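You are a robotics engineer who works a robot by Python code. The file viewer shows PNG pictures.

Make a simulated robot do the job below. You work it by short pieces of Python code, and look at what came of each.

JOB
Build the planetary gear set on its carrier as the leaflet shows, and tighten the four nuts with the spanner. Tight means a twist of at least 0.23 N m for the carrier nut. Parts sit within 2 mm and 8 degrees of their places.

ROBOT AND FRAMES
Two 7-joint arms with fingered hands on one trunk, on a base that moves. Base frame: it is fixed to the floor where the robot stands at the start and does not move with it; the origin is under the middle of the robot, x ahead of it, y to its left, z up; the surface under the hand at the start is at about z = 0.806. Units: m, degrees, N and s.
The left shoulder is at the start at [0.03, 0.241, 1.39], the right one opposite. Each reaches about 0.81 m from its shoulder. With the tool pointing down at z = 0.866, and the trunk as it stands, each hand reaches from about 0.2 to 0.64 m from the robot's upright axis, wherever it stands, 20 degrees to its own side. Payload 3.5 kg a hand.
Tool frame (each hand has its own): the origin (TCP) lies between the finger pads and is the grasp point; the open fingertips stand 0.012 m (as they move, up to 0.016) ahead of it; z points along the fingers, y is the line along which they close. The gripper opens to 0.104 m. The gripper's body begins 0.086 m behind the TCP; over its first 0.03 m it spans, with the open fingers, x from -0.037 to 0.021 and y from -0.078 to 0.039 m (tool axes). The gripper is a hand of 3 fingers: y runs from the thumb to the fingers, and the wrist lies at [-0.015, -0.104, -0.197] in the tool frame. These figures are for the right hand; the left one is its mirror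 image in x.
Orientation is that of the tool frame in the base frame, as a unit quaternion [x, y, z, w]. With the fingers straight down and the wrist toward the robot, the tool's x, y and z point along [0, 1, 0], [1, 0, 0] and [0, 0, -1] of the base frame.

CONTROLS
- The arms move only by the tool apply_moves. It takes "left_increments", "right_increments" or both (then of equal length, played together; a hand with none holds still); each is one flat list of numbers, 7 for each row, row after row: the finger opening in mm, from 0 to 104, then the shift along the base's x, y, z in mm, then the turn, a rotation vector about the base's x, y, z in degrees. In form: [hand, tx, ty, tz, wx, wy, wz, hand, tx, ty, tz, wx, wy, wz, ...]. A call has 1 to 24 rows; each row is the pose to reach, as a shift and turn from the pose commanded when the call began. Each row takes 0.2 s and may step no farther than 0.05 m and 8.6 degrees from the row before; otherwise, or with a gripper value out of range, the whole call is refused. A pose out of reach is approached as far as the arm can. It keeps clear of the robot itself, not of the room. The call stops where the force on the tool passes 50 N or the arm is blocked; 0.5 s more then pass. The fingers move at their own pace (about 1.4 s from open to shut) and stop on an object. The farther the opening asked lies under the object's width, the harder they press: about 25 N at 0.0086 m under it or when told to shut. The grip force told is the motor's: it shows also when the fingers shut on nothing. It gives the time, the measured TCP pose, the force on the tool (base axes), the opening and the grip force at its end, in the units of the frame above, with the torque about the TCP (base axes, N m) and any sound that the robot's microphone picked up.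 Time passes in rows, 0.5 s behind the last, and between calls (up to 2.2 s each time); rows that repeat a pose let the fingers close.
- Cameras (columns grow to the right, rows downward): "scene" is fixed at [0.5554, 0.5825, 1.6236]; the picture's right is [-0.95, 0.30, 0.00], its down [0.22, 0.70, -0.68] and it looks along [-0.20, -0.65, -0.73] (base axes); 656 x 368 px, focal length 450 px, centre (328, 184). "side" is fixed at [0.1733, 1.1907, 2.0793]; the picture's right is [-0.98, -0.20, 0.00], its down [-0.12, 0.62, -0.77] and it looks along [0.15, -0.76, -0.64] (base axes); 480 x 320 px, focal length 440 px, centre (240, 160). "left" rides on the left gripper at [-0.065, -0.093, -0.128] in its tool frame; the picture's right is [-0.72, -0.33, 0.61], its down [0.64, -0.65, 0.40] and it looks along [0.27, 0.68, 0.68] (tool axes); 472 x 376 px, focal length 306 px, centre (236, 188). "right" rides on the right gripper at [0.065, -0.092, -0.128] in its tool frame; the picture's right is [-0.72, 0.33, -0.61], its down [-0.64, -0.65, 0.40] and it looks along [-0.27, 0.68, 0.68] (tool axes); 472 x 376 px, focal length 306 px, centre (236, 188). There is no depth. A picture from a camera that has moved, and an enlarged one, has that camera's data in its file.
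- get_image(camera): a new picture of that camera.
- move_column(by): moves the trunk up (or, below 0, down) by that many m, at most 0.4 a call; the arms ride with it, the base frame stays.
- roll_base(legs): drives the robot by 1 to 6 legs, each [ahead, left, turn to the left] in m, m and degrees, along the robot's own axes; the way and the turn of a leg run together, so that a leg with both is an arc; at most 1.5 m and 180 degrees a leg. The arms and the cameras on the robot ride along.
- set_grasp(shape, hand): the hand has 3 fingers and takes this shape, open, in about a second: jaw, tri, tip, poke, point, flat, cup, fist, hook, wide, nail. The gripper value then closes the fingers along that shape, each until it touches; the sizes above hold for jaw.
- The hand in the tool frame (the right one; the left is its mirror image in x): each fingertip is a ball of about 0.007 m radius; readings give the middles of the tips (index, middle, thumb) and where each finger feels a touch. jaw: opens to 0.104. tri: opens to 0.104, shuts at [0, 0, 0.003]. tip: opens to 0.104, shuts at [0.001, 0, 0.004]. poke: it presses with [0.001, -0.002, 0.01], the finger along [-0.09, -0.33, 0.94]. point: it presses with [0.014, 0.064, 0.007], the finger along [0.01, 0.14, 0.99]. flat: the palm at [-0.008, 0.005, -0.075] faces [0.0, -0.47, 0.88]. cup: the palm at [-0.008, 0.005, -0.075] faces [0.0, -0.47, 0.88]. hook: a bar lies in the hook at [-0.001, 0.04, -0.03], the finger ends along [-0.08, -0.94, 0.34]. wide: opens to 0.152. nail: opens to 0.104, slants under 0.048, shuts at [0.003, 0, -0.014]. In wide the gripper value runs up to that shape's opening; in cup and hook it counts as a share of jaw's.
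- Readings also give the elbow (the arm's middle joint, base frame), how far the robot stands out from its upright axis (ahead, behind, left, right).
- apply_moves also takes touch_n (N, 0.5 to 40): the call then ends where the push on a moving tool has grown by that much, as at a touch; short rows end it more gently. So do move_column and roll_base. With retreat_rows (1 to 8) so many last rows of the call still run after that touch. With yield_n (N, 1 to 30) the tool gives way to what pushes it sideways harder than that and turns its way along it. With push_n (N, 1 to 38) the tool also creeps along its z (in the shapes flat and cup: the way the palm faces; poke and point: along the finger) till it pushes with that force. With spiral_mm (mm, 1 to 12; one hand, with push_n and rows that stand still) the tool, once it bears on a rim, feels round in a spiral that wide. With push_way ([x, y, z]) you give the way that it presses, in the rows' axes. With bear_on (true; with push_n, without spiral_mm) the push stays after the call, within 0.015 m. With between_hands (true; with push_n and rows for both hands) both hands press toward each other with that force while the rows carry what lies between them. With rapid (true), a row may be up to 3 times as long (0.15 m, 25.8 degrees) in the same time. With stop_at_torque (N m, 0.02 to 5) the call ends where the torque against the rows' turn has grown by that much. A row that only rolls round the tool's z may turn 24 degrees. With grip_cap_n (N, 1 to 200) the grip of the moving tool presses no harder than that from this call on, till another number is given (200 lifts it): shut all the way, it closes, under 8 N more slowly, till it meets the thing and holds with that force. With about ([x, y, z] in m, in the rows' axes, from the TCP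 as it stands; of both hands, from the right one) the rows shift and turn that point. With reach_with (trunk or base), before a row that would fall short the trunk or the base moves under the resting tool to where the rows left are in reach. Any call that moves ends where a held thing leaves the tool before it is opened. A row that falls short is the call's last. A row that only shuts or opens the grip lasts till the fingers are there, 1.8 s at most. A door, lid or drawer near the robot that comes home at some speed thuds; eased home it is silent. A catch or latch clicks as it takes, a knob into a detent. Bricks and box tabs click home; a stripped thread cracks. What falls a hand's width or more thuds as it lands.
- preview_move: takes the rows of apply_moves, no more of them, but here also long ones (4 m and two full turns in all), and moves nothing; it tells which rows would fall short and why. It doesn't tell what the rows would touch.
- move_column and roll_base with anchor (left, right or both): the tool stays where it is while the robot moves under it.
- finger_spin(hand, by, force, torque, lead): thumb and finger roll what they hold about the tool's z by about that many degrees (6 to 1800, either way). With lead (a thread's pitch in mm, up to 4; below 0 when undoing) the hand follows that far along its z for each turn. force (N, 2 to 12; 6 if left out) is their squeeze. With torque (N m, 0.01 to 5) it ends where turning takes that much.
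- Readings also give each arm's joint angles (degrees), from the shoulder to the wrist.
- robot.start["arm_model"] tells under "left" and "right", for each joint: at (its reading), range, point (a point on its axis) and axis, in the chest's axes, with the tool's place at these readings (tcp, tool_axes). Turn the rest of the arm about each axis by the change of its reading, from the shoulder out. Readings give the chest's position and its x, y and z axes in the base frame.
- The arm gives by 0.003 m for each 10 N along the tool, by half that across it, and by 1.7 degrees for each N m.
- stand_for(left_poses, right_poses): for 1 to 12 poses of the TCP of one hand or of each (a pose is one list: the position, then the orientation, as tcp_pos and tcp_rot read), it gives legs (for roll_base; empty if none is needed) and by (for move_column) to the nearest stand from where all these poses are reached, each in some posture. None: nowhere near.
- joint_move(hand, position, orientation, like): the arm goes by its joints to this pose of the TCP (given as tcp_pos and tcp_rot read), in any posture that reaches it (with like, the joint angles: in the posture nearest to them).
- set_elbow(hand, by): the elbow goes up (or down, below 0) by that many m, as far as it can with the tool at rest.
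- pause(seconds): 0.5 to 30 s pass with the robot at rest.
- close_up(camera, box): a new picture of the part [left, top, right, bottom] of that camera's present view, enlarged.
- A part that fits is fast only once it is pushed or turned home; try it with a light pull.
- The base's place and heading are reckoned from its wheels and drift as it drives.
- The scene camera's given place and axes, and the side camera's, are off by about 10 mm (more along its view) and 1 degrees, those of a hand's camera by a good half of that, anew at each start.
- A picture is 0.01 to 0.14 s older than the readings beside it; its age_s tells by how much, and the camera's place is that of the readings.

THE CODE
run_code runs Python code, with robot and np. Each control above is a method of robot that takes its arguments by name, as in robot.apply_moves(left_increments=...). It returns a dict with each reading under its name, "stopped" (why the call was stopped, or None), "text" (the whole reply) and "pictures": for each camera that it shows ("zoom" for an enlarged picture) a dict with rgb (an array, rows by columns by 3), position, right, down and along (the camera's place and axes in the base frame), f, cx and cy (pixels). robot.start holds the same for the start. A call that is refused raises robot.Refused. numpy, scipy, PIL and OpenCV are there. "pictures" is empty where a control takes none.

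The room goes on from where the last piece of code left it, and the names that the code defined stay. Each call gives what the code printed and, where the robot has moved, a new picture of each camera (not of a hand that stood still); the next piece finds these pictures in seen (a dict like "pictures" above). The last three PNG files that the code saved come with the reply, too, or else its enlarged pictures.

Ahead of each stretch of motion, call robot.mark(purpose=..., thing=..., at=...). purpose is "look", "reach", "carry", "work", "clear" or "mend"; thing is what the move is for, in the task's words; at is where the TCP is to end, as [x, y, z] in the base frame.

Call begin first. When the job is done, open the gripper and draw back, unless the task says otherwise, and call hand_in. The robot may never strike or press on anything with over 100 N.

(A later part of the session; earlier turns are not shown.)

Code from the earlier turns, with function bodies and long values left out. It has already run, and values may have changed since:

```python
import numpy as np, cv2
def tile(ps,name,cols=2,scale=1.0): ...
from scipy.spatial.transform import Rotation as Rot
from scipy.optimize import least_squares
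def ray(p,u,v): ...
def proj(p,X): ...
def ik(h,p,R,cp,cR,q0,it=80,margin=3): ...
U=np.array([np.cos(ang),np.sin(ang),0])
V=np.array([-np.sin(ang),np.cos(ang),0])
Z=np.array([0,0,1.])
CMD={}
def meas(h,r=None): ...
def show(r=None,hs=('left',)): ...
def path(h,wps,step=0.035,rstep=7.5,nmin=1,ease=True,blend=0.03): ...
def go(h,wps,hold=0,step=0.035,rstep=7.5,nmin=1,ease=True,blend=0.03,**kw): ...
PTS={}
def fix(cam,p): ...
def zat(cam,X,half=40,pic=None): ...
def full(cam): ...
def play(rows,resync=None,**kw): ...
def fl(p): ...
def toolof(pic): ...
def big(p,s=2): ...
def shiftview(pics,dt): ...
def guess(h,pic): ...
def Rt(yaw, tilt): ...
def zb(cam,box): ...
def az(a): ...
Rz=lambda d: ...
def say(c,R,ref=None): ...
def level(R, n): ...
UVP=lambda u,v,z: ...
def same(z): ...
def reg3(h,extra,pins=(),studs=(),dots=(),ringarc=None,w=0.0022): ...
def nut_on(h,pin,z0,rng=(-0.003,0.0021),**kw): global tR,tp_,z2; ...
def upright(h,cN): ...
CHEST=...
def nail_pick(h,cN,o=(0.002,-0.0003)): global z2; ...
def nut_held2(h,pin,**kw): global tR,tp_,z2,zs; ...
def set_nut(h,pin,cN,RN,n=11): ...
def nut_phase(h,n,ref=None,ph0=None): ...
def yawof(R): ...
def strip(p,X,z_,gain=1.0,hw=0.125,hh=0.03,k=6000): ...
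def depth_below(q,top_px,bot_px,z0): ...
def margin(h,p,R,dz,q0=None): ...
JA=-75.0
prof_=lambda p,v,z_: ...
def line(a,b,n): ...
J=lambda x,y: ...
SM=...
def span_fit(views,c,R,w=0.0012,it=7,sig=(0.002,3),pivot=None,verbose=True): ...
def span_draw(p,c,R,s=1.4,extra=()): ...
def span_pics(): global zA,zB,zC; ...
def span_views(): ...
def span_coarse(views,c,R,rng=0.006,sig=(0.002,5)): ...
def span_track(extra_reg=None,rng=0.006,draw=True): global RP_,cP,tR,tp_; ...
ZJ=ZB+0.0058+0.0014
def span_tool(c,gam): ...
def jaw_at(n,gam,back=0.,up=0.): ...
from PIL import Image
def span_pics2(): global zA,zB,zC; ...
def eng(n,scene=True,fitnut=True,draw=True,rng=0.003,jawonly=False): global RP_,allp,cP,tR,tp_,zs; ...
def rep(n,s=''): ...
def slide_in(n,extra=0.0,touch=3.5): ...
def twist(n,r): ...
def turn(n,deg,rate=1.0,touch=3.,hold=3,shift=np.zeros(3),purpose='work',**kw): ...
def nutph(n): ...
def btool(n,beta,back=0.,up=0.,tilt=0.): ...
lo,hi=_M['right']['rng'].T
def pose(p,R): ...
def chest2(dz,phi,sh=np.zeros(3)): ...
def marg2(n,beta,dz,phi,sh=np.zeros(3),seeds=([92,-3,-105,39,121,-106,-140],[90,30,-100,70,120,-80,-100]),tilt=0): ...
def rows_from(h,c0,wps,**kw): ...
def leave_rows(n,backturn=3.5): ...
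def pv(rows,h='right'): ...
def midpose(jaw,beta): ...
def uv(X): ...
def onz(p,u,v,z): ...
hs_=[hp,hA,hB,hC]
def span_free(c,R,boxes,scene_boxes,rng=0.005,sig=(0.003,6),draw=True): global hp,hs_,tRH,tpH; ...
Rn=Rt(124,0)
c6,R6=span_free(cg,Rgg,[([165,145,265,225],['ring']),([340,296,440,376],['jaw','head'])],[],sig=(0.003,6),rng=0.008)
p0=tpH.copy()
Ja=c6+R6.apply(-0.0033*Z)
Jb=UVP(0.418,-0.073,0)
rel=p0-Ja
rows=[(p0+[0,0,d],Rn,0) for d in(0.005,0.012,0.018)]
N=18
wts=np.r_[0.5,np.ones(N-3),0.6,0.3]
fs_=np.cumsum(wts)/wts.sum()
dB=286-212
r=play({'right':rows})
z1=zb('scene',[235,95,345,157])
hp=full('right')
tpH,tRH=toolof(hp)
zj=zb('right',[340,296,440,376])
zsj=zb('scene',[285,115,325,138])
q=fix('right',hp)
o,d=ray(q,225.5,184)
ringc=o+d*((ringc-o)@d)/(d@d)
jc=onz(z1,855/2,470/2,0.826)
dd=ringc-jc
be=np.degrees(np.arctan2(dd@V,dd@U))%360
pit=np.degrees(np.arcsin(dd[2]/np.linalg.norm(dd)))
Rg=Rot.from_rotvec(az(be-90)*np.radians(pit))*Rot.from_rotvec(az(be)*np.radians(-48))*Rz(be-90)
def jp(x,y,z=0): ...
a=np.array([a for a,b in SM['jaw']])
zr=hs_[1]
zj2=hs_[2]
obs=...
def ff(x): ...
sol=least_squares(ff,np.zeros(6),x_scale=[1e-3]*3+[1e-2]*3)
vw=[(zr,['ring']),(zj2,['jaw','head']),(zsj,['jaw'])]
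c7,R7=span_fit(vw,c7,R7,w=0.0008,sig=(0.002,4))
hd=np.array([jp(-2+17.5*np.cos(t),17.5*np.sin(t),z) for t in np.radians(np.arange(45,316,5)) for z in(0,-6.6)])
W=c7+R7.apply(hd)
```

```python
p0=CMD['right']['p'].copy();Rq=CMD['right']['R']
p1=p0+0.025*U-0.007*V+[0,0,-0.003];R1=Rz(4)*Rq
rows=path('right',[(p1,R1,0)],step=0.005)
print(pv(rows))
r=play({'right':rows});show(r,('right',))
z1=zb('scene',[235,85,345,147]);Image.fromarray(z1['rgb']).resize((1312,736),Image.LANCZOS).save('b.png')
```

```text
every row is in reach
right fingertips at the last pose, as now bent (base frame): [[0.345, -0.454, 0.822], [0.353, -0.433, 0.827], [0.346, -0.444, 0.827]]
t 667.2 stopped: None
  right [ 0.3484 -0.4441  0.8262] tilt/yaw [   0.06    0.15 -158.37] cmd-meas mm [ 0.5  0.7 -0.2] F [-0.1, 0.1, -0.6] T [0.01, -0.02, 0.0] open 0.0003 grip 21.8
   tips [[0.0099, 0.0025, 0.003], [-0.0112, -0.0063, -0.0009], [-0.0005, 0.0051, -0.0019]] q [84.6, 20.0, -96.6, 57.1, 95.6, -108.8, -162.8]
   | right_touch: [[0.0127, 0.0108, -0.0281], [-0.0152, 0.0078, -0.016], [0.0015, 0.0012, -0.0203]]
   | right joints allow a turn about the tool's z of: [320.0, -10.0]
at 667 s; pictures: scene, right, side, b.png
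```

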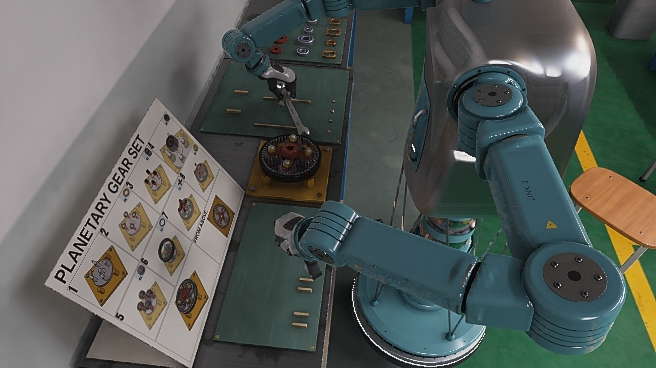

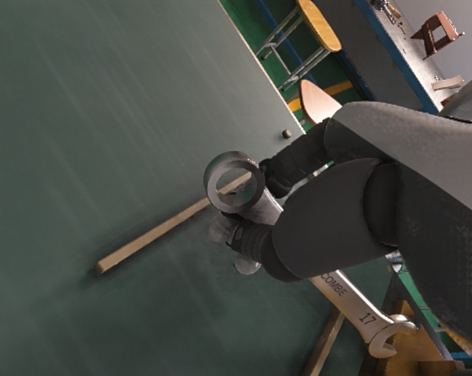

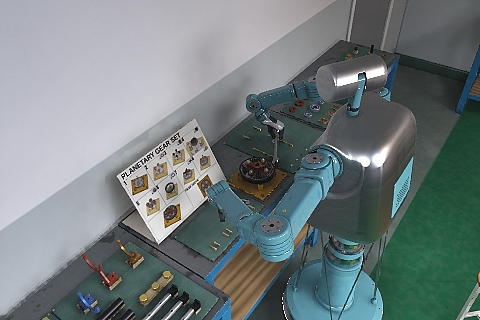

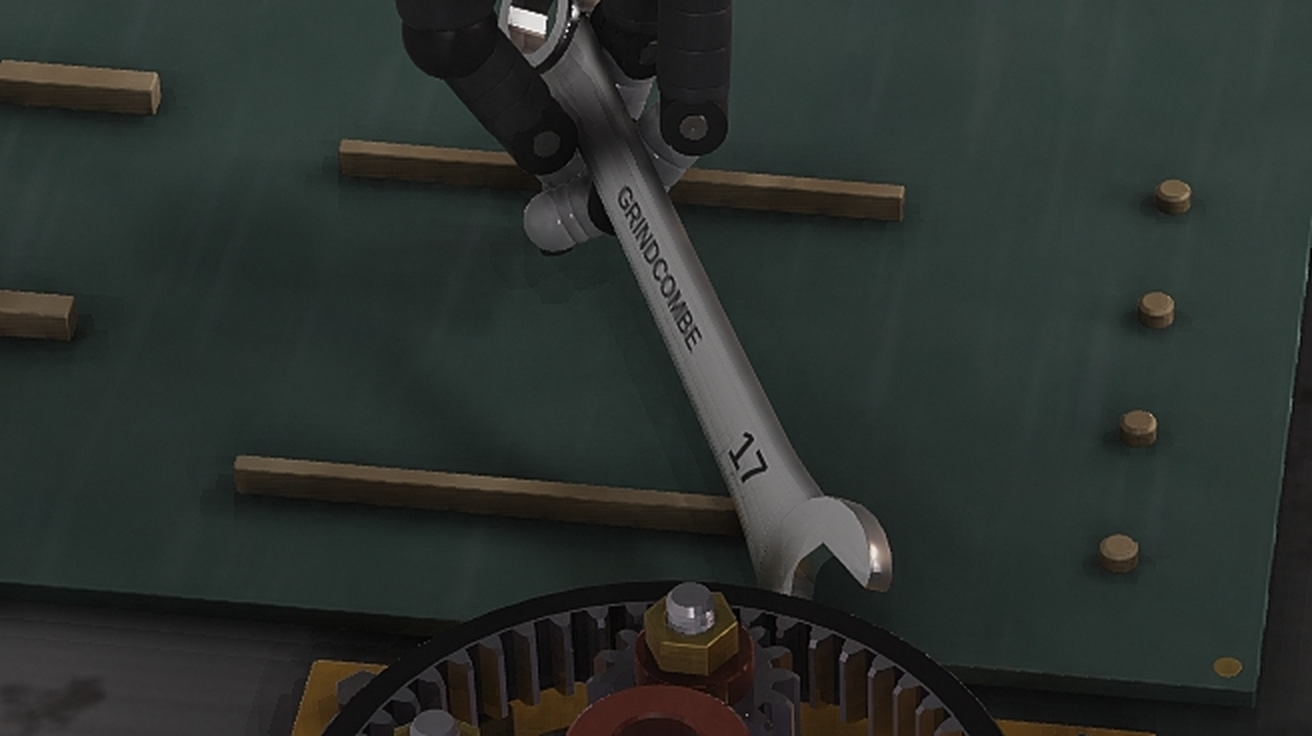

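```python
tp0,tR0=tpH,tRH
hp=full('right');shiftview([hp],guess('right',hp)-toolof(hp)[0]);tpH,tRH=toolof(hp)
zj2=zb('right',[340,296,440,376]);zr=zb('right',[185,140,285,220])
for e in(zj2,zr):
    for k in('position','right','down','along'): e[k]=hp[k]
zsj=zb('scene',[285,115,325,138]);tile([zj2['rgb'],zr['rgb'],zsj['rgb']],'b.png',cols=3)
```

```text
at 667 s; pictures: b.png
```

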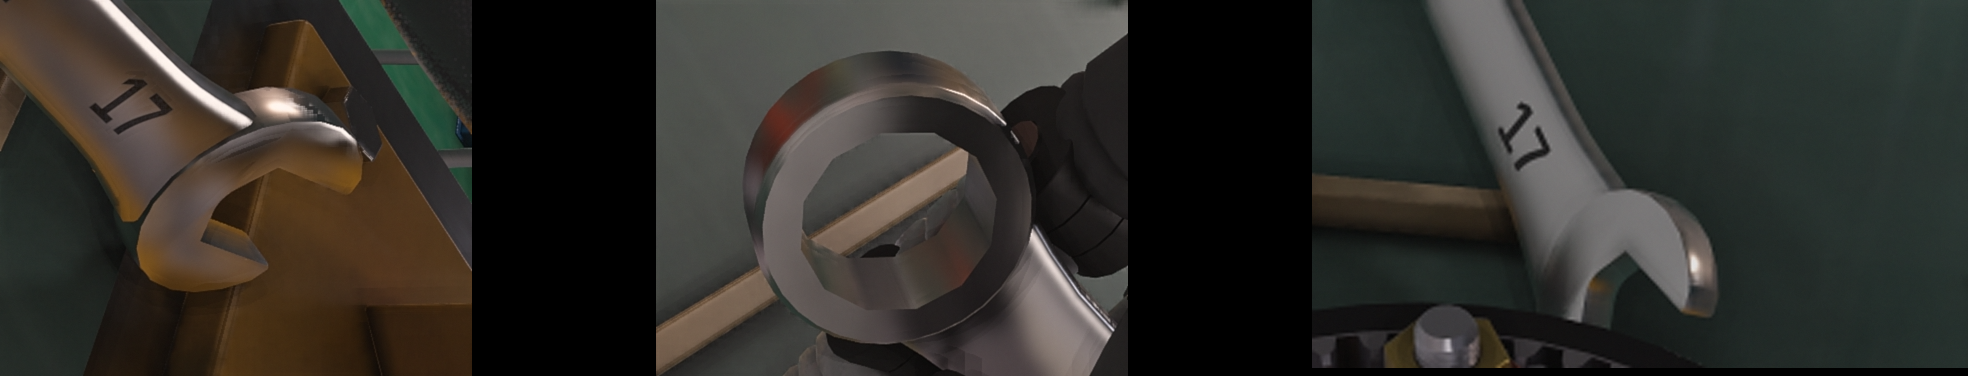

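```python
obs=[(zj2,jp(-5,8.7),(277,168)),(zj2,jp(12.5,8.7),(346,195)),(zj2,jp(-5,-8.7),(200,240)),(zj2,jp(12.5,-8.7),(268,267)),(zr,-0.0003*U+0.1857*V+0.0023*Z,(244,221)),(zsj,jp(-5,8.7),(317,251)),(zsj,jp(12.5,8.7),(372,312)),(zsj,jp(-5,-8.7),(270,318))]
jc,Rg=c7,R7
sol=least_squares(ff,np.zeros(6),x_scale=[1e-3]*3+[1e-2]*3,loss='soft_l1',f_scale=3);print(sol.fun.round(1));c8,R8=jc+sol.x[:3],Rot.from_rotvec(sol.x[3:])*Rg
print([uv(c8+R8.apply(s*V-0.0033*Z)) for s in(0,0.045,0.06,0.093,0.153,0.186)],(tRH.inv().apply(c8+R8.apply(0.153*V-0.0033*Z)-tpH)*1e3).round(1),np.degrees(np.arcsin(R8.apply(U)[2])))
W=c8+R8.apply(hd);print('lowest',uv(W[W[:,2].argmin()]))
```

```text
[ 1.5  2.  -3.6  0.7  1.   3.5 -2.  -0.6 -0.1 -0.3  1.9 -5.9  0.2 -8.8  2.  14.7]
[array([ 0.4103, -0.095 ,  0.8245]), array([ 0.432 , -0.1335,  0.8329]), array([ 0.4393, -0.1464,  0.8357]), array([ 0.4552, -0.1746,  0.8419]), array([ 0.4841, -0.226 ,  0.8531]), array([ 0.5   , -0.2542,  0.8593])] [ -3.3   6.5 -26.6] 55.04368302714789
lowest [ 0.4166 -0.0921  0.8079]
at 667 s; pictures: none, as the robot has not moved
```

```python
p0=CMD['right']['p'].copy();Rq=CMD['right']['R']
r=play({'right':[(p0,Rq,g) for g in(4,8,12,16,20,28)]});show(r,('right',))
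z1=zb('scene',[235,85,345,147]);Image.fromarray(z1['rgb']).resize((1312,736),Image.LANCZOS).save('b.png')
```

```text
t 669.6 stopped: None
  right [ 0.3483 -0.4439  0.8264] tilt/yaw [   0.06    0.15 -158.37] cmd-meas mm [ 0.6  0.5 -0.4] F [1.5, -0.2, -0.4] T [0.01, 0.03, 0.04] open 0.0272 grip 0.1
   tips [[0.0087, 0.0211, 0.0036], [-0.0078, 0.0209, 0.0042], [-0.0019, -0.0225, 0.0031]] q [84.6, 20.0, -96.6, 57.2, 95.6, -108.8, -162.7]
   | left_mean force: [0.15, -0.09, 0.09]
   | right_mean force: [0.1, -0.11, -0.66]
   | right joints allow a turn about the tool's z of: [320.0, -10.0]
at 670 s; pictures: scene, right, side, b.png
```

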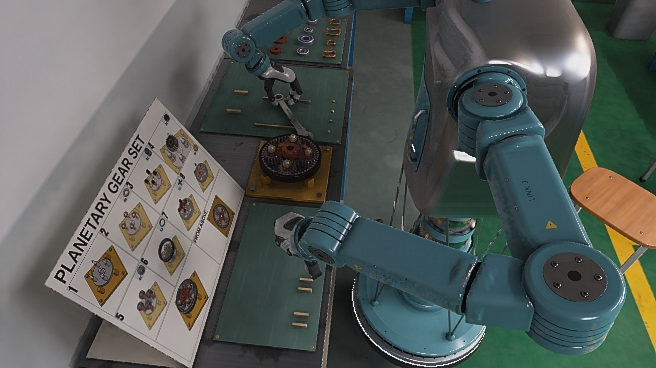

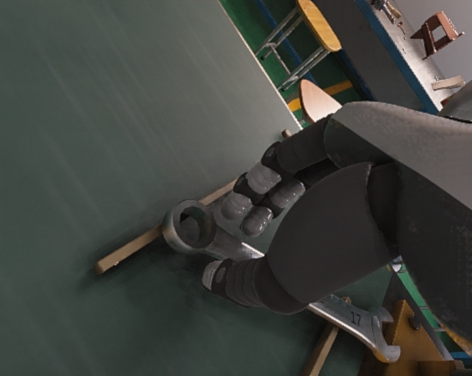

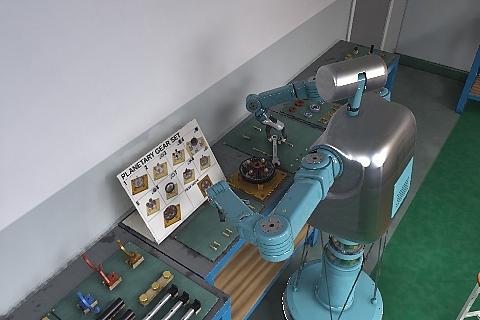

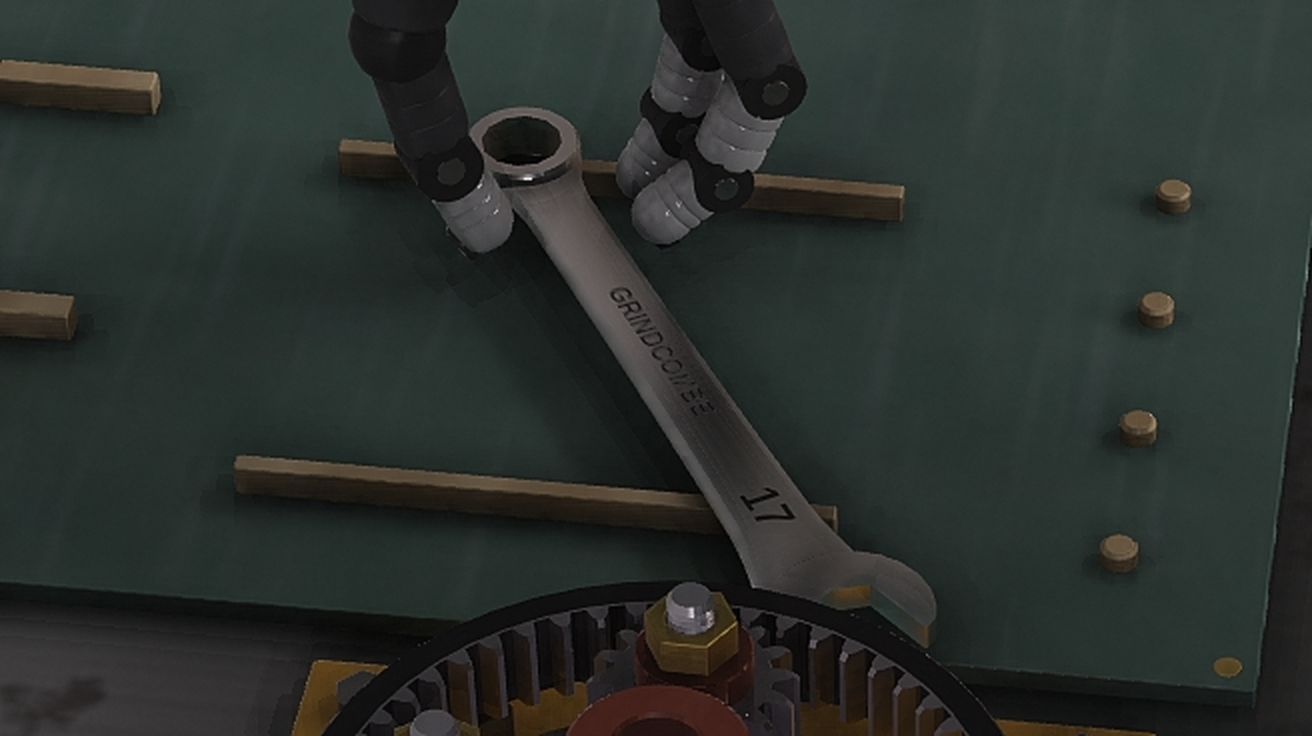

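```python
ringc=onz(z1,524/2,139/2,0.8252);print(uv(ringc))
be=301.5;Rg=Rot.from_rotvec(az(be-90)*np.radians(1.4))*Rz(be-90);cg=ringc-Rg.apply(0.1857*V+0.0023*Z)
c9,R9=span_free(cg,Rg,[([140,185,240,265],['ring']),([340,296,440,376],['jaw','head'])],[([262,88,302,110],['ring']),([285,122,325,144],['head'])],sig=(0.003,3),rng=0.005)
print([uv(c9+R9.apply(s*V-0.0033*Z)) for s in(0,0.045,0.094,0.186)],yawof(R9)+90)
# flipped grip: jaw at tool +x
def ftool(n,beta,back=0.,up=0.):
    c=np.r_[PTS[n][:2],ZJ+up]-back*az(beta-165);return c+0.094*az(beta)+[0,0,-0.0013],Rt(beta+90,0)
for n,b in(('D',343.5),('D',293),('B',323.4),('B',273),('C',275),('C',226)):
    p,R=ftool(n,b);best=None
    for sd in([50,10,-60,100,10,-80,50],[70,-10,-90,90,20,-100,90]):
        q,e,_=ik('right',p,R.as_matrix(),CHEST[0],CHEST[1],sd,it=70,margin=1);m=np.min(np.minimum(q-lo,hi-q))-e*1000
        if best is None or m>best[0]: best=(m,q)
    print(n,b,round(best[0]),best[1].round())
```

```text
[ 0.5063 -0.2469  0.8252]
  inliers [(13, 18), (10, 17), (3, 6), (5, 8)]
c [ 0.3287 -0.2868  0.8153] off u,v -1.1 -31.01 tilt [-46.7 -28.3] yaw -138.26
[array([ 0.4123, -0.0885,  0.8143]), array([ 0.4362, -0.1265,  0.8167]), array([ 0.4623, -0.1679,  0.8193]), array([ 0.5112, -0.2457,  0.8242])] -48.25659807069428
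D 343.5 53 [ 73.  30. -73.  89.  81. -58. -22.]
D 293 22 [ 60.  42. -69. 122.  35. -75.  51.]
B 323.4 50 [ 73.  27. -75.  89.  64. -56.   6.]
B 273 27 [ 77.  30. -89. 117.  33. -86.  85.]
C 275 10 [ 69.  32. -88. 134.  25. -98.  90.]
C 226 0 [  -3.  -22.  -50.  125.  -69. -112.   52.]
at 670 s; pictures: a.png
```

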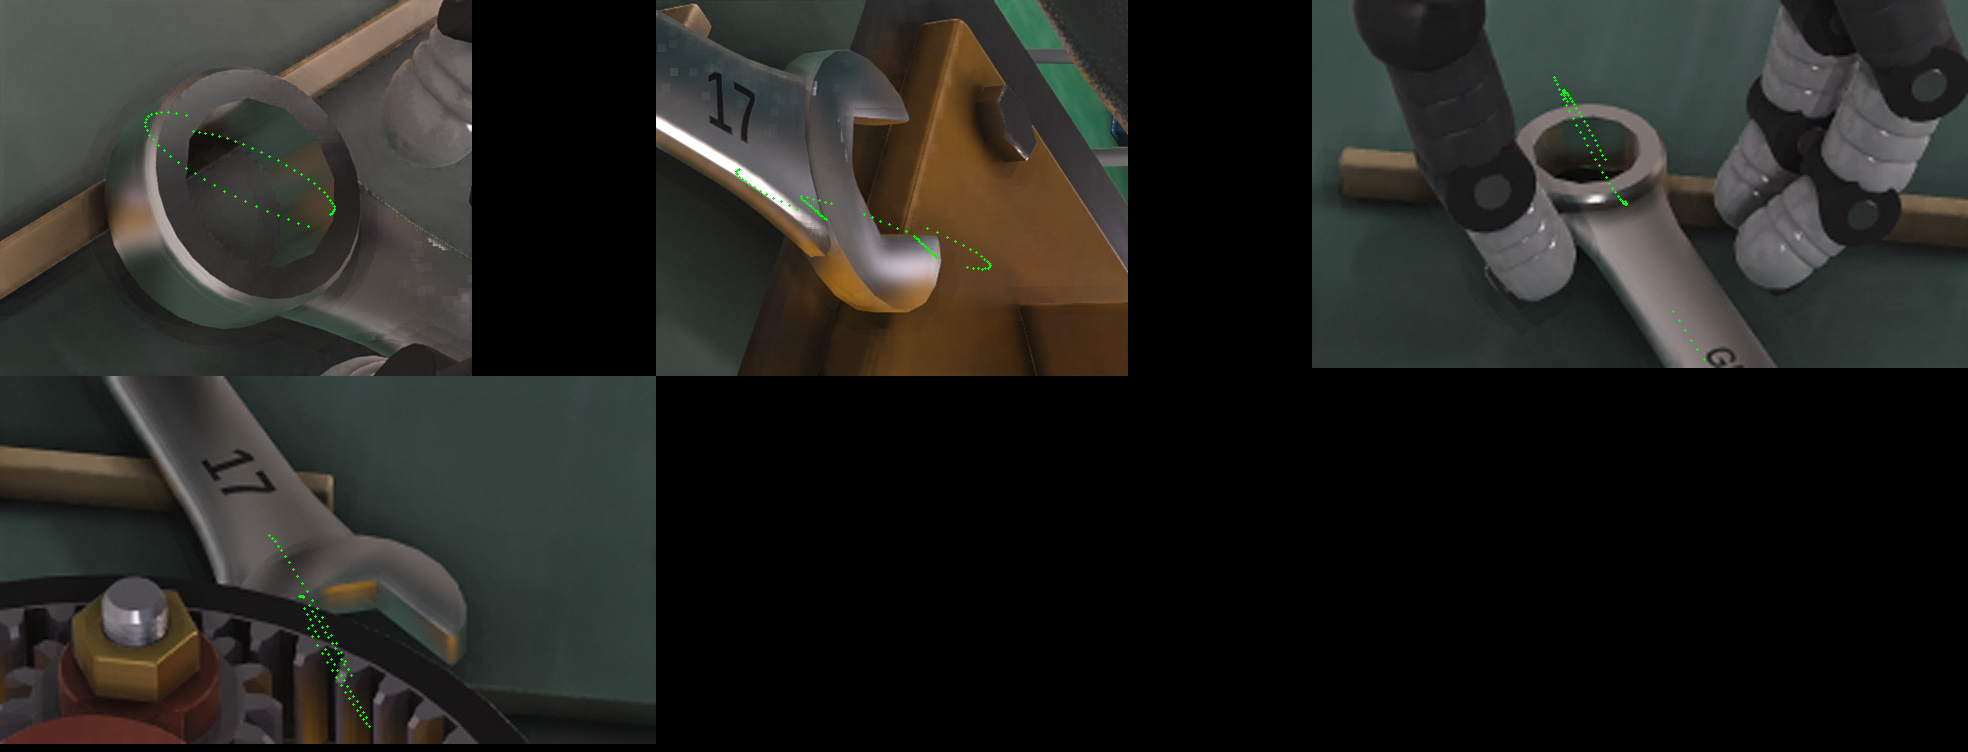

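```python
zr,zj2=hs_[1],hs_[2];zsr=zb('scene',[262,88,302,110]);zsj=zb('scene',[285,122,325,144]);RC=-0.0003*U+0.1857*V+0.0023*Z
obs=[(zr,RC,(260,182)),(zj2,jp(-5,8.7),(197,118)),(zj2,jp(12.5,8.7),(252,121)),(zj2,jp(-5,-8.7),(223,235)),(zj2,jp(12.5,-8.7),(284,237)),(zsr,RC,(278,148)),(zsj,jp(-5,8.7),(377,205)),(zsj,jp(12.5,8.7),(458,257))]
jc=cg
sol=least_squares(ff,np.zeros(6),x_scale=[1e-3]*3+[1e-2]*3,loss='soft_l1',f_scale=3);print(sol.fun.round(1));c9,R9=jc+sol.x[:3],Rot.from_rotvec(sol.x[3:])*Rg
say(c9,R9,cg)
vw=[(zr,['ring']),(zj2,['jaw','head']),(zsr,['ring']),(zsj,['jaw'])]
c9,R9=span_fit(vw,c9,R9,w=0.0008,sig=(0.002,3));say(c9,R9,cg)
tile([span_draw(z,c9,R9,1.0) for z,_ in vw],'a.png',cols=2)
print([uv(c9+R9.apply(s*V-0.0033*Z)) for s in(0,0.045,0.094,0.186)],yawof(R9)+90,np.degrees(np.arcsin(R9.apply(U)[2])))
```

```text
[-1.4  1.1  1.7  0.4 -1.   2.   2.2  1.3 -5.8 -0.7  1.8 -2.  10.9 -1.7 -0.3  0.3]
c [ 0.3215 -0.2865  0.819 ] off u,v -6.41 -4.08 tilt [0.13 1.63] yaw -146.36
  inliers [(34, 45), (43, 58), (13, 20), (3, 5)]
c [ 0.321  -0.2862  0.8188] off u,v -6.96 -3.94 tilt [1.11 2.2 ] yaw -146.52
[array([ 0.4023, -0.0927,  0.8155]), array([ 0.4271, -0.1302,  0.8165]), array([ 0.4542, -0.1711,  0.8175]), array([ 0.505 , -0.2477,  0.8195])] -56.523111196019926 2.14029054015454
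at 670 s; pictures: a.png
```

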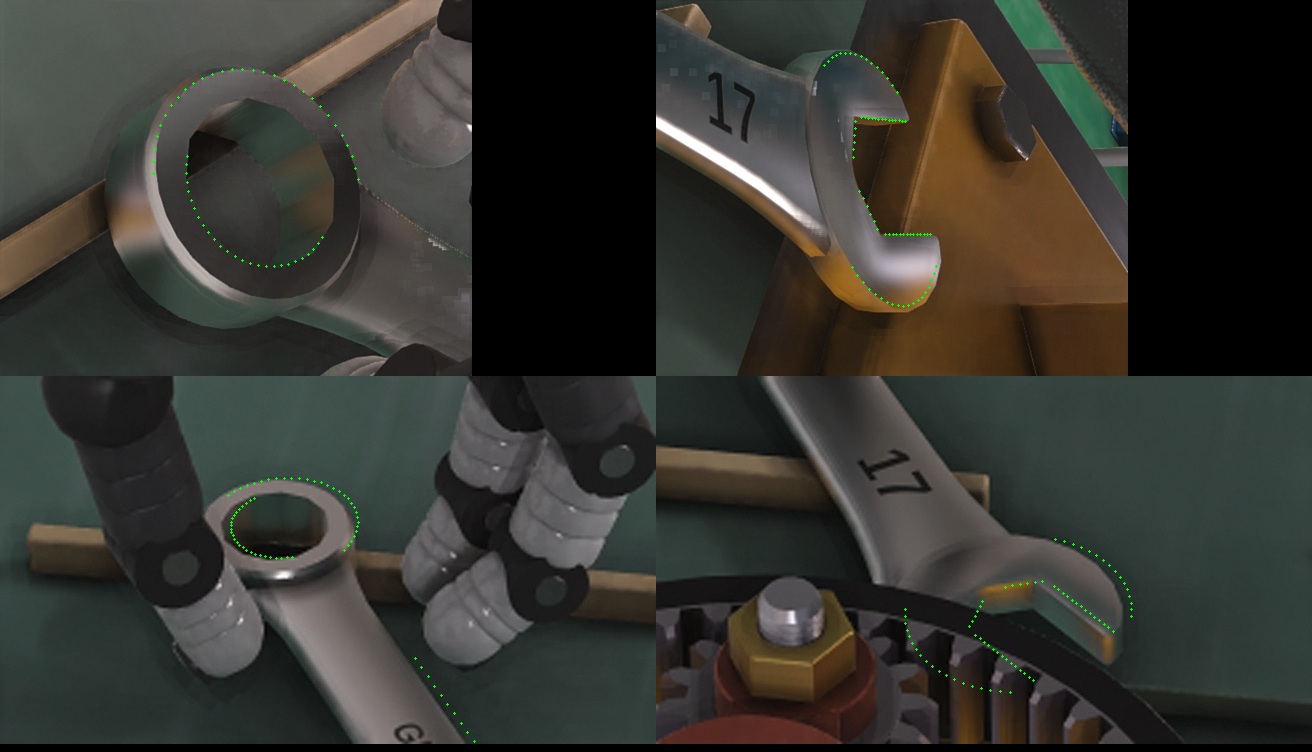

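```python
CMD['right'].update(p=tpH.copy(),R=tRH)
SG=0.094;XM=c9+R9.apply(SG*V-0.0033*Z-0.001*U);beS=yawof(R9)+90+360
Rf=Rt(beS+90,0);p0=CMD['right']['p'];Rq=CMD['right']['R']
rv=(Rf*Rq.inv()).as_rotvec();print(np.degrees(rv))
def Ri(f): return Rot.from_rotvec(rv*f)*Rq
w=[(p0+[0,0,0.018],Rq,30),(np.r_[p0[:2]*0.8+XM[:2]*0.2,0.853],Ri(0.12),30),(np.r_[XM[:2],0.853],Ri(0.88),30),(np.r_[XM[:2],0.836],Rf,30)]
rows=path('right',w,step=0.02,rstep=8.3,blend=0.006);print(len(rows),pv(rows))
robot.mark(purpose='reach',thing='spanner',at=fl(XM+[0,0,0.002]))
r=play({'right':rows},grip_cap_n=200);show(r,('right',))
hp=full('right');Image.fromarray(hp['rgb']).resize((1180,940),Image.LANCZOS).save('a.png')
```

```text
[   0.1102   -0.0849 -168.2505]
23 every row is in reach
right fingertips at the last pose, as now bent (base frame): [[0.357, -0.366, 0.831], [0.36, -0.382, 0.831], [0.317, -0.383, 0.832]]
t 674.7 stopped: None
  right [ 0.3378 -0.378   0.8361] tilt/yaw [ 0.17 -0.19 33.55] cmd-meas mm [-0.2 -0.7 -0.1] F [0.3, 0.0, -0.4] T [-0.01, 0.0, 0.04] open 0.03 grip 0.0
   tips [[0.009, 0.0218, 0.0039], [-0.0076, 0.022, 0.0037], [-0.0005, -0.0228, 0.0032]] q [71.0, 57.0, -88.1, 120.7, 41.5, -49.7, 43.1]
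   | right joints allow a turn about the tool's z of: [130.0, -200.0]
at 675 s; pictures: scene, right, side, a.png
```

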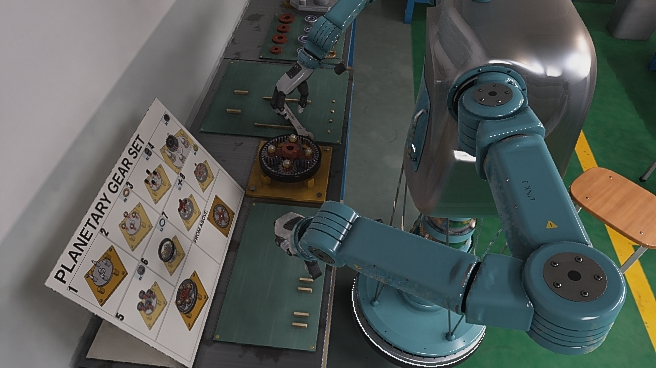

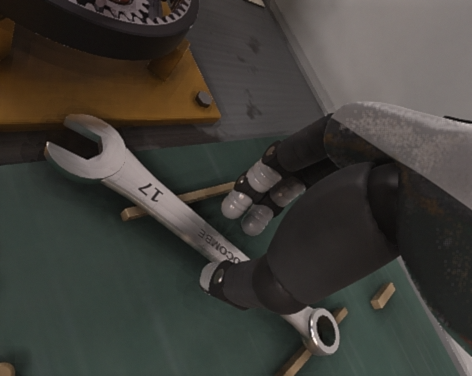

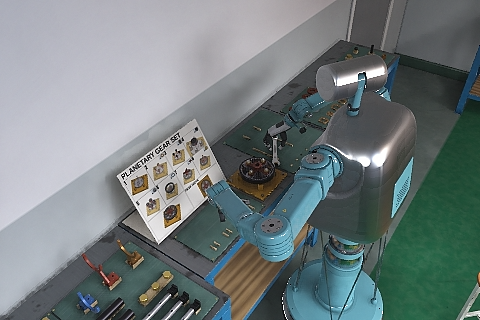

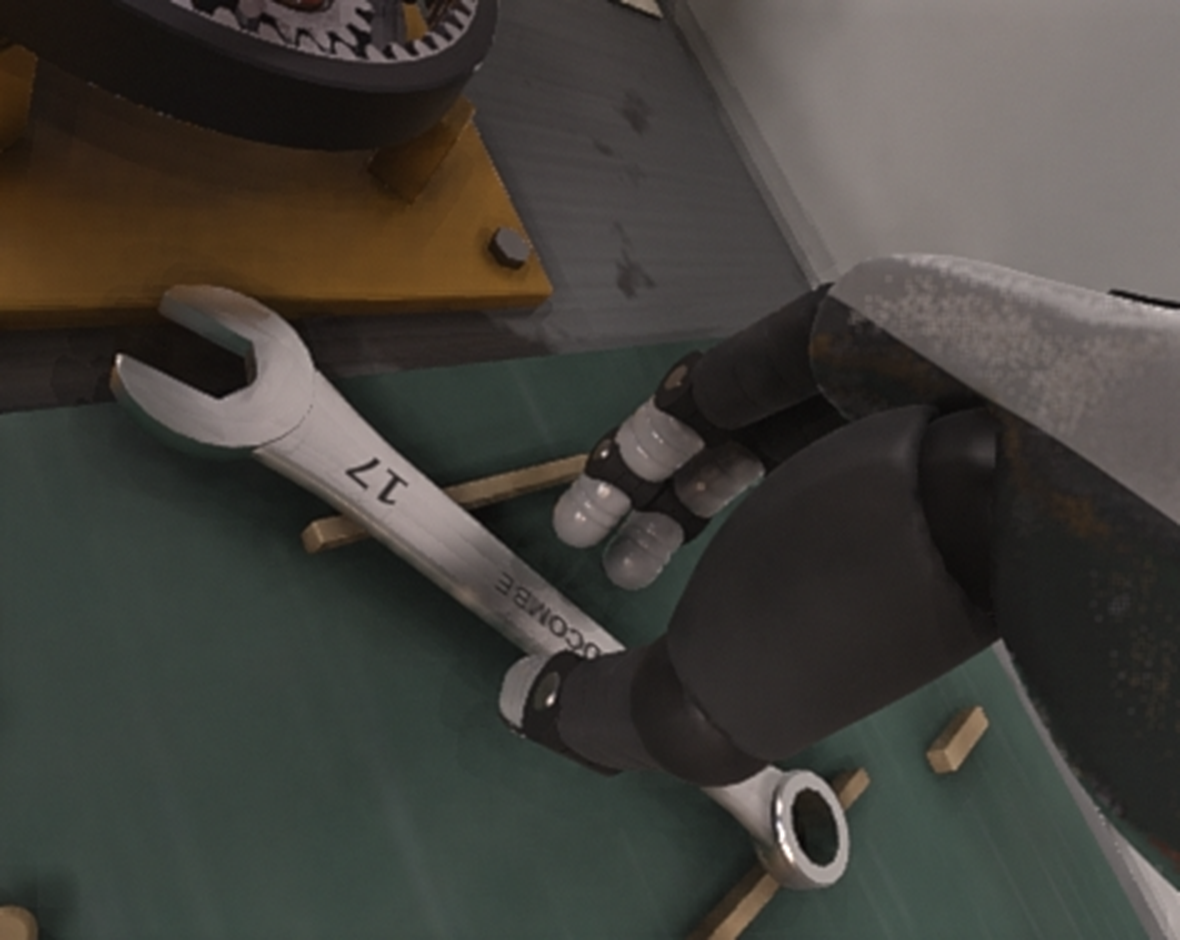

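```python
Er=np.array([a for a,b in SM['ring']]);
sol=least_squares(lambda x:np.linalg.norm(Er[:30,:2]-x[:2],axis=1)-x[2],np.r_[RC[:2],0.013]);print(sol.x,(sol.x[:2]@U[:2],sol.x[:2]@V[:2]),np.abs(sol.fun).max())
RCc=np.r_[sol.x[:2],0.0023];rr=np.linalg.norm(Er-RCc,axis=1);print(rr.round(4)[::5])
SM['ring2']=[(RCc+Rz(180).apply(a-RCc),Rz(180).apply(b)) for a,b in SM['ring']]
Eh=np.array([a for a,b in SM['head']]);print((np.c_[Eh@az(JA),Eh@az(JA+90),Eh[:,2]]*1e3).round(1)[::3])
def fl_fit(c,R,boxJ,boxR,scene=(),sig=(0.002,2),coarse=0.003,w=0.001):
    global hp,hs_,tpH,tRH,vw
    hp=full('right');hs_=[hp,zb('right',boxJ),zb('right',boxR)]
    for e in hs_[1:]:
        for k in('position','right','down','along'): e[k]=hp[k]
    shiftview(hs_,guess('right',hp)-toolof(hp)[0]);tpH,tRH=toolof(hp)
    vw=[(hs_[1],['jaw','head']),(hs_[2],['ring2'])]
    if coarse: c,R=span_coarse(vw,c,R,rng=coarse,sig=(sig[0],0.7))
    vw+=[(zb('scene',b),pp) for b,pp in scene]
    c,R=span_fit(vw,c,R,w=w,sig=sig)
    tile([span_draw2(z,c,R,pp,1.3) for z,pp in vw],'a.png',cols=2)
    return c,R
def span_draw2(p,c,R,parts,s=1.3):
    q=fix(p['cam'],p);im=np.clip(big(p,s).astype(float)*1.3,0,255).astype(np.uint8).copy()
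    for x in proj(q,c+R.apply(np.array([a for n in parts for a,b in SM[n]]))):
        if np.abs(x).max()<5000: cv2.circle(im,(int(round(x[0]*s-.5)),int(round(x[1]*s-.5))),1,(0,255,0),-1)
    return im
cA,RA=fl_fit(c9,R9,[35,100,145,188],[275,290,365,362])
say(cA,RA,c9);print([uv(cA+RA.apply(s*V-0.0033*Z)) for s in(0,0.045,0.094,0.186)],np.degrees(np.arcsin(RA.apply(U)[2])),tpH)
print('in tool',(tRH.inv().apply(cA+RA.apply(SG*V-0.0033*Z)-tpH)*1e3).round(1))
```

```text
[0.0746 0.1699 0.0134] (np.float64(-0.0006008836605941732), np.float64(0.1855195845765829)) 7.233796894823286e-16
[0.0134 0.0134 0.0134 0.0134 0.0134 0.0134 0.0094 0.0095 0.0095 0.0095 0.0095 0.0095]
[[ 11.   13.3   0. ]
 [  7.2  16.3   0. ]
 [  2.6  18.2   0. ]
 [ -2.2  18.8   0. ]
 [ -7.1  18.2   0. ]
 [-11.6  16.3   0. ]
 [  8.5 -15.4   0. ]
 [  4.2 -17.7   0. ]
 [ -0.6 -18.7  -0. ]
 [ -5.5 -18.5  -0. ]
 [-10.2 -17.   -0. ]
 [-14.3 -14.4  -0. ]]
  inliers [(61, 70), (51, 57)]
c [ 0.3221 -0.2868  0.8208] off u,v 1.23 -0.18 tilt [-0.06  0.27] yaw -146.14
[array([ 0.4036, -0.0928,  0.8175]), array([ 0.4287, -0.1302,  0.8177]), array([ 0.456 , -0.1708,  0.8179]), array([ 0.5072, -0.2472,  0.8183])] 0.10113866809397853 [ 0.338  -0.3776  0.8358]
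in tool [-1.9  0.  17.9]
at 675 s; pictures: a.png
```

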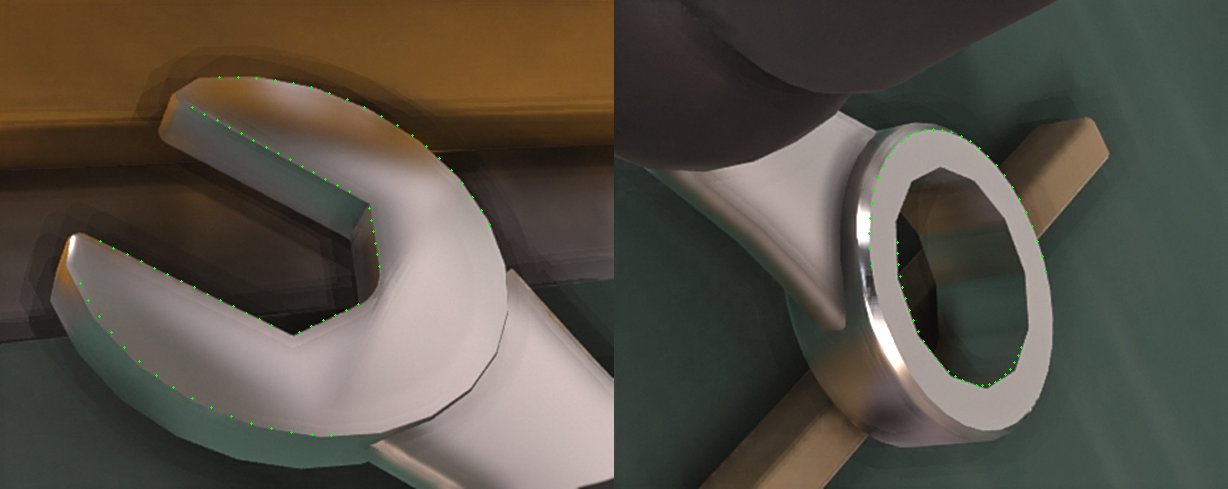

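```python
CMD['right'].update(p=tpH.copy(),R=tRH)
XM=cA+RA.apply(SG*V-0.0033*Z-0.0008*U);Rf=Rt(yawof(RA)+180,0)
tgt=XM+[0,0,0.0016]+Rf.apply([0,0.0003,0])
r=go('right',[(tgt,Rf,26)],step=0.006,hold=2);show(r,('right',))
cA,RA=fl_fit(cA,RA,[25,80,135,168],[285,285,375,357],coarse=0.002)
say(cA,RA,c9);print([uv(cA+RA.apply(s*V-0.0033*Z)) for s in(0,0.094,0.186)],tpH)
print('in tool',[(tRH.inv().apply(cA+RA.apply(s*V-0.0033*Z-0.0008*U)-tpH)*1e3).round(1) for s in(0,SG,0.186)])
Image.fromarray(zat('scene',XM,16)['rgb']).resize((1312,736),Image.LANCZOS).save('b.png')
```

```text
t 676.1 stopped: None
  right [ 0.3388 -0.3789  0.8184] tilt/yaw [-0.17  0.19 33.72] cmd-meas mm [ 0.6 -0.3  1.1] F [-0.2, -0.2, -0.5] T [0.0, -0.02, -0.03] open 0.0278 grip 0.0
   tips [[0.0084, 0.0198, 0.0037], [-0.008, 0.0204, 0.0043], [-0.0002, -0.0208, 0.0037]] q [69.2, 56.0, -88.5, 118.7, 39.4, -48.5, 43.1]
   | left_mean force: [0.04, 0.05, -0.02]
   | right_mean force: [-0.2, -0.17, -0.07]
   | right joints allow a turn about the tool's z of: [130.0, -200.0]
  inliers [(67, 72), (52, 57)]
c [ 0.3224 -0.2864  0.8211] off u,v 1.39 0.3 tilt [-0.24  0.36] yaw -146.23
[array([ 0.4037, -0.0923,  0.8178]), array([ 0.456 , -0.1704,  0.8185]), array([ 0.5071, -0.2469,  0.8191])] [ 0.3391 -0.3791  0.8196]
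in tool [array([94.1, -0. ,  1.4]), array([0.1, 0.2, 1.2]), array([-91.9,   0.4,   0.9])]
at 676 s; pictures: scene, right, side, a.png, b.png
```

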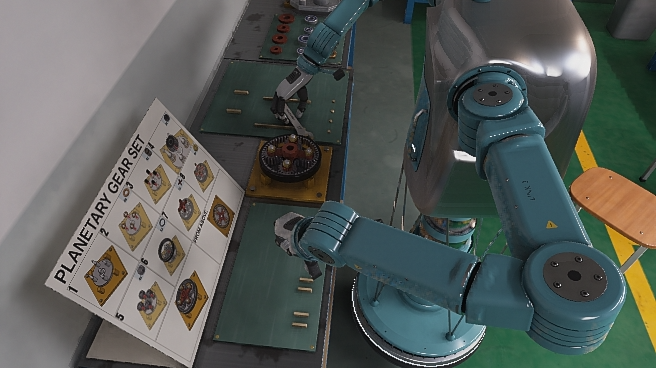

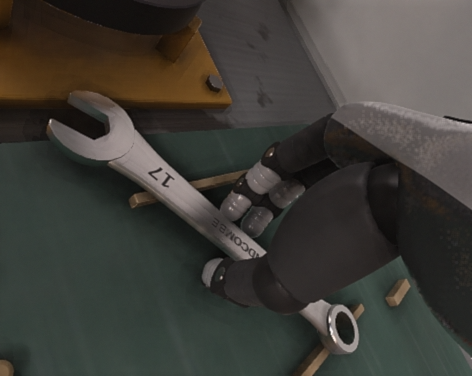

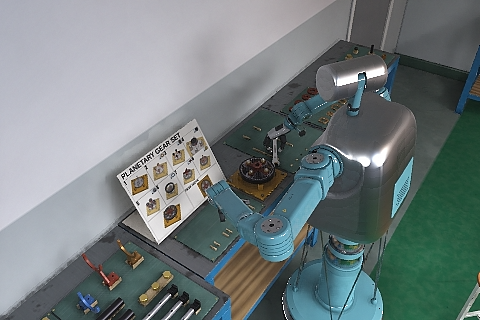

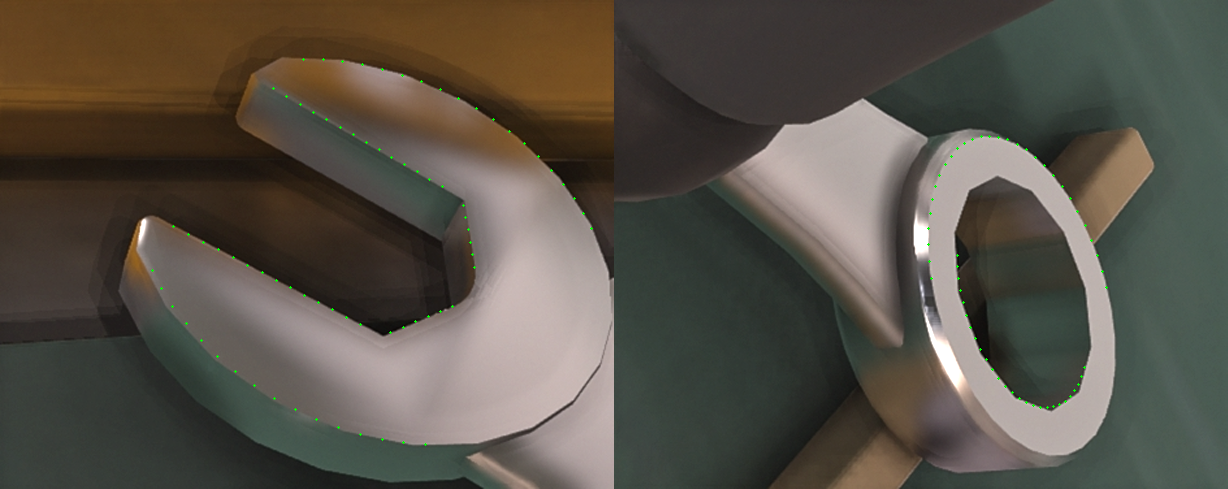

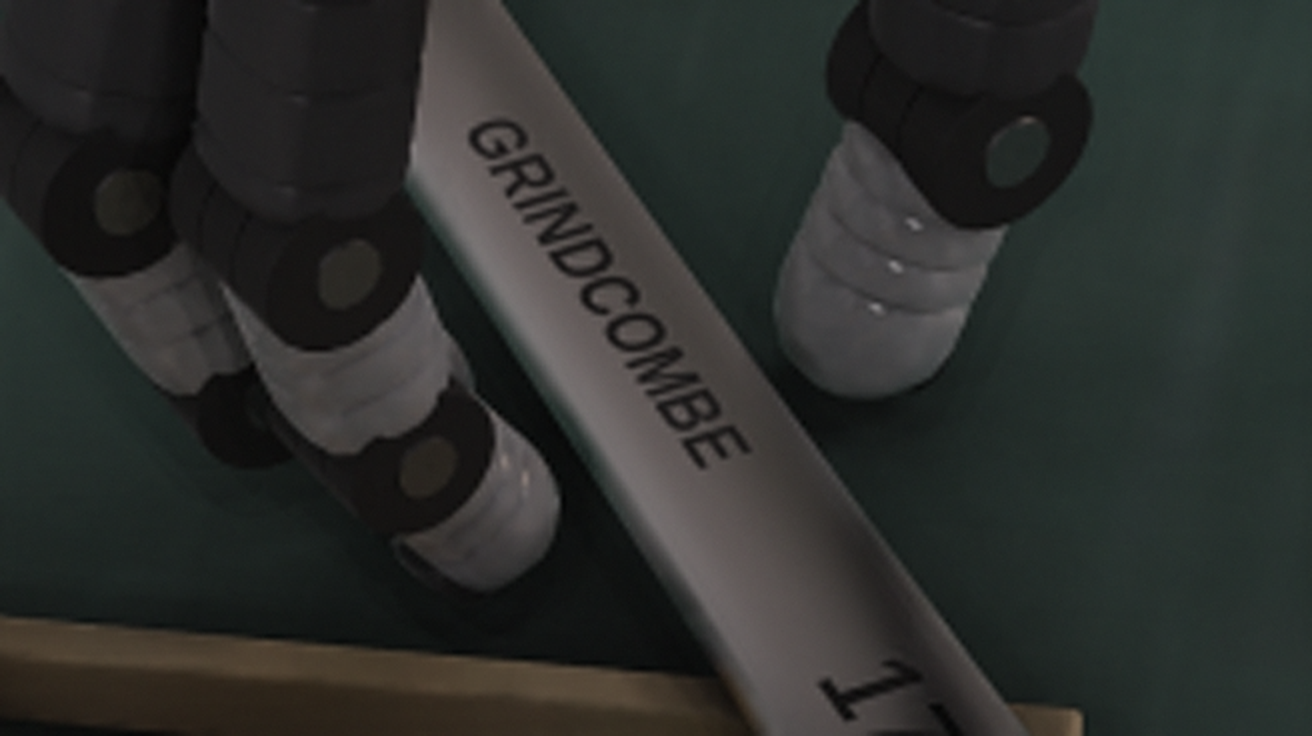

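```python
p=CMD['right']['p']+[0,0,0.0008]
r=play({'right':[(p,Rf,22),(p,Rf,0),(p,Rf,0)]},grip_cap_n=8);show(r,('right',))
def intool():
    print('in tool',[(tRH.inv().apply(cA+RA.apply(s*V-0.0033*Z-0.0008*U)-tpH)*1e3).round(1) for s in(0,SG,0.186)],'roll',round(np.degrees(np.arcsin(tRH.inv().apply(RA.apply(U))[2])),2))
cA,RA=fl_fit(cA,RA,[25,80,135,168],[285,285,375,357],coarse=0.002);say(cA,RA,c9);intool()
```

```text
t 677.8 stopped: None
  right [ 0.3387 -0.379   0.8182] tilt/yaw [ 0.05  0.25 33.72] cmd-meas mm [ 0.7 -0.2  2.1] F [-0.4, 0.4, 0.3] T [-0.02, -0.02, 0.01] open 0.0152 grip 8.7
   tips [[0.0085, 0.0138, 0.0044], [-0.0081, 0.0137, 0.0043], [-0.0003, -0.0149, 0.002]] q [69.2, 56.0, -88.6, 118.7, 39.4, -48.5, 43.1]
   | left_mean force: [-0.04, -0.11, 0.4]
   | right_mean force: [0.15, -0.02, 0.1]
   | right_touch: [[0.0084, 0.0087, 0.0024], [-0.0084, 0.008, 0.0022], [-0.0008, -0.0098, 0.0026]]
   | right joints allow a turn about the tool's z of: [130.0, -200.0]
  inliers [(63, 72), (51, 57)]
c [ 0.3214 -0.2866  0.8208] off u,v 0.48 -0.28 tilt [-0.67  0.13] yaw -146.49
in tool [array([94.1, -0.9,  1.3]), array([ 0.1, -1.1,  1. ]), array([-91.9,  -1.3,   0.7])] roll 0.6
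at 678 s; pictures: scene, right, side, a.png
```

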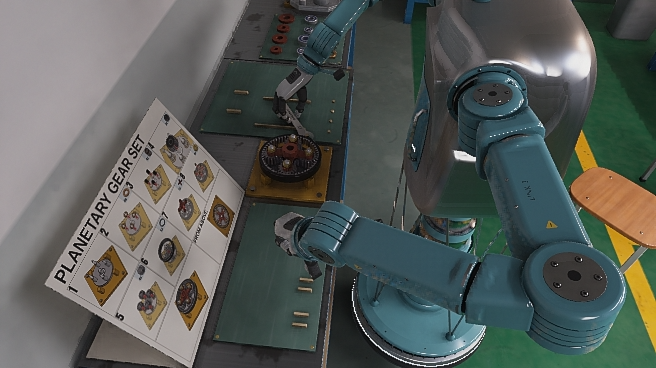

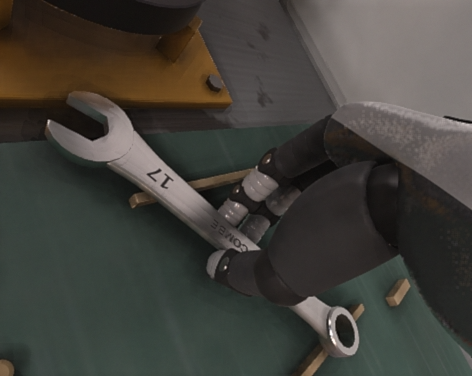

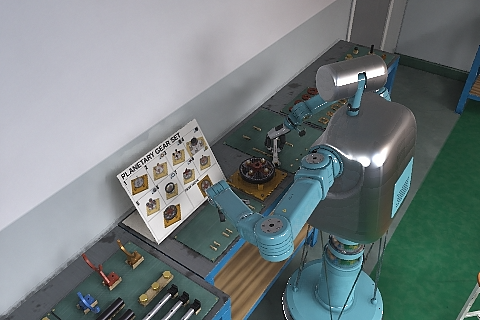

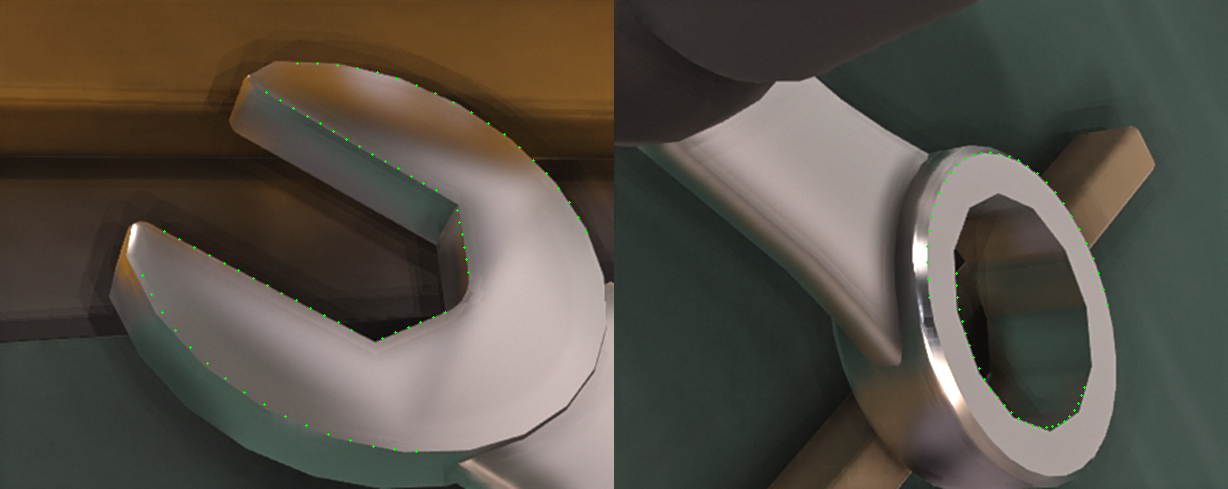

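```python
p=CMD['right']['p'].copy()
robot.mark(purpose='carry',thing='spanner onto carrier nut D',at=fl(ftool('D',343.5)[0]))
r=play({'right':[(p+[0,0,d],Rf,0) for d in(0.002,0.006,0.011,0.014,0.014,0.014,0.014)]});show(r,('right',))
tq,Rq=meas('right');o_=tRH.inv().apply(cA-tpH);R_=tRH.inv()*RA
cA,RA=fl_fit(tq+Rq.apply(o_),Rq*R_,[25,80,135,168],[285,290,375,362],coarse=0.003);say(cA,RA,c9);intool()
```

```text
t 679.4 stopped: None
  right [ 0.3385 -0.3789  0.8343] tilt/yaw [-0.06  0.22 33.72] cmd-meas mm [ 0.9 -0.3  0. ] F [0.4, -0.3, -1.4] T [0.02, 0.04, -0.02] open 0.008 grip 8.1
   tips [[0.0079, 0.0067, 0.0032], [-0.0091, 0.0073, 0.0019], [0.0003, -0.0059, 0.0013]] q [70.7, 56.6, -87.8, 120.2, 41.6, -50.1, 42.5]
   | left_mean force: [-0.32, -0.35, -0.06]
   | right_mean force: [0.19, -0.38, -1.01]
   | right_touch: [[0.0096, 0.0114, -0.0122], [-0.0092, 0.0063, -0.0027], [0.0021, -0.0013, -0.0026]]
   | right joints allow a turn about the tool's z of: [130.0, -200.0]
  inliers [(10, 20), (5, 8)]
c [ 0.3203 -0.2839  0.8358] off u,v -1.53 1.75 tilt [-0.97 -0.12] yaw -146.1
in tool [array([96.9, -1.7,  1.5]), array([ 2.9, -1.2,  1.2]), array([-89.1,  -0.7,   0.8])] roll 1.05
at 679 s; pictures: scene, right, side, a.png
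```

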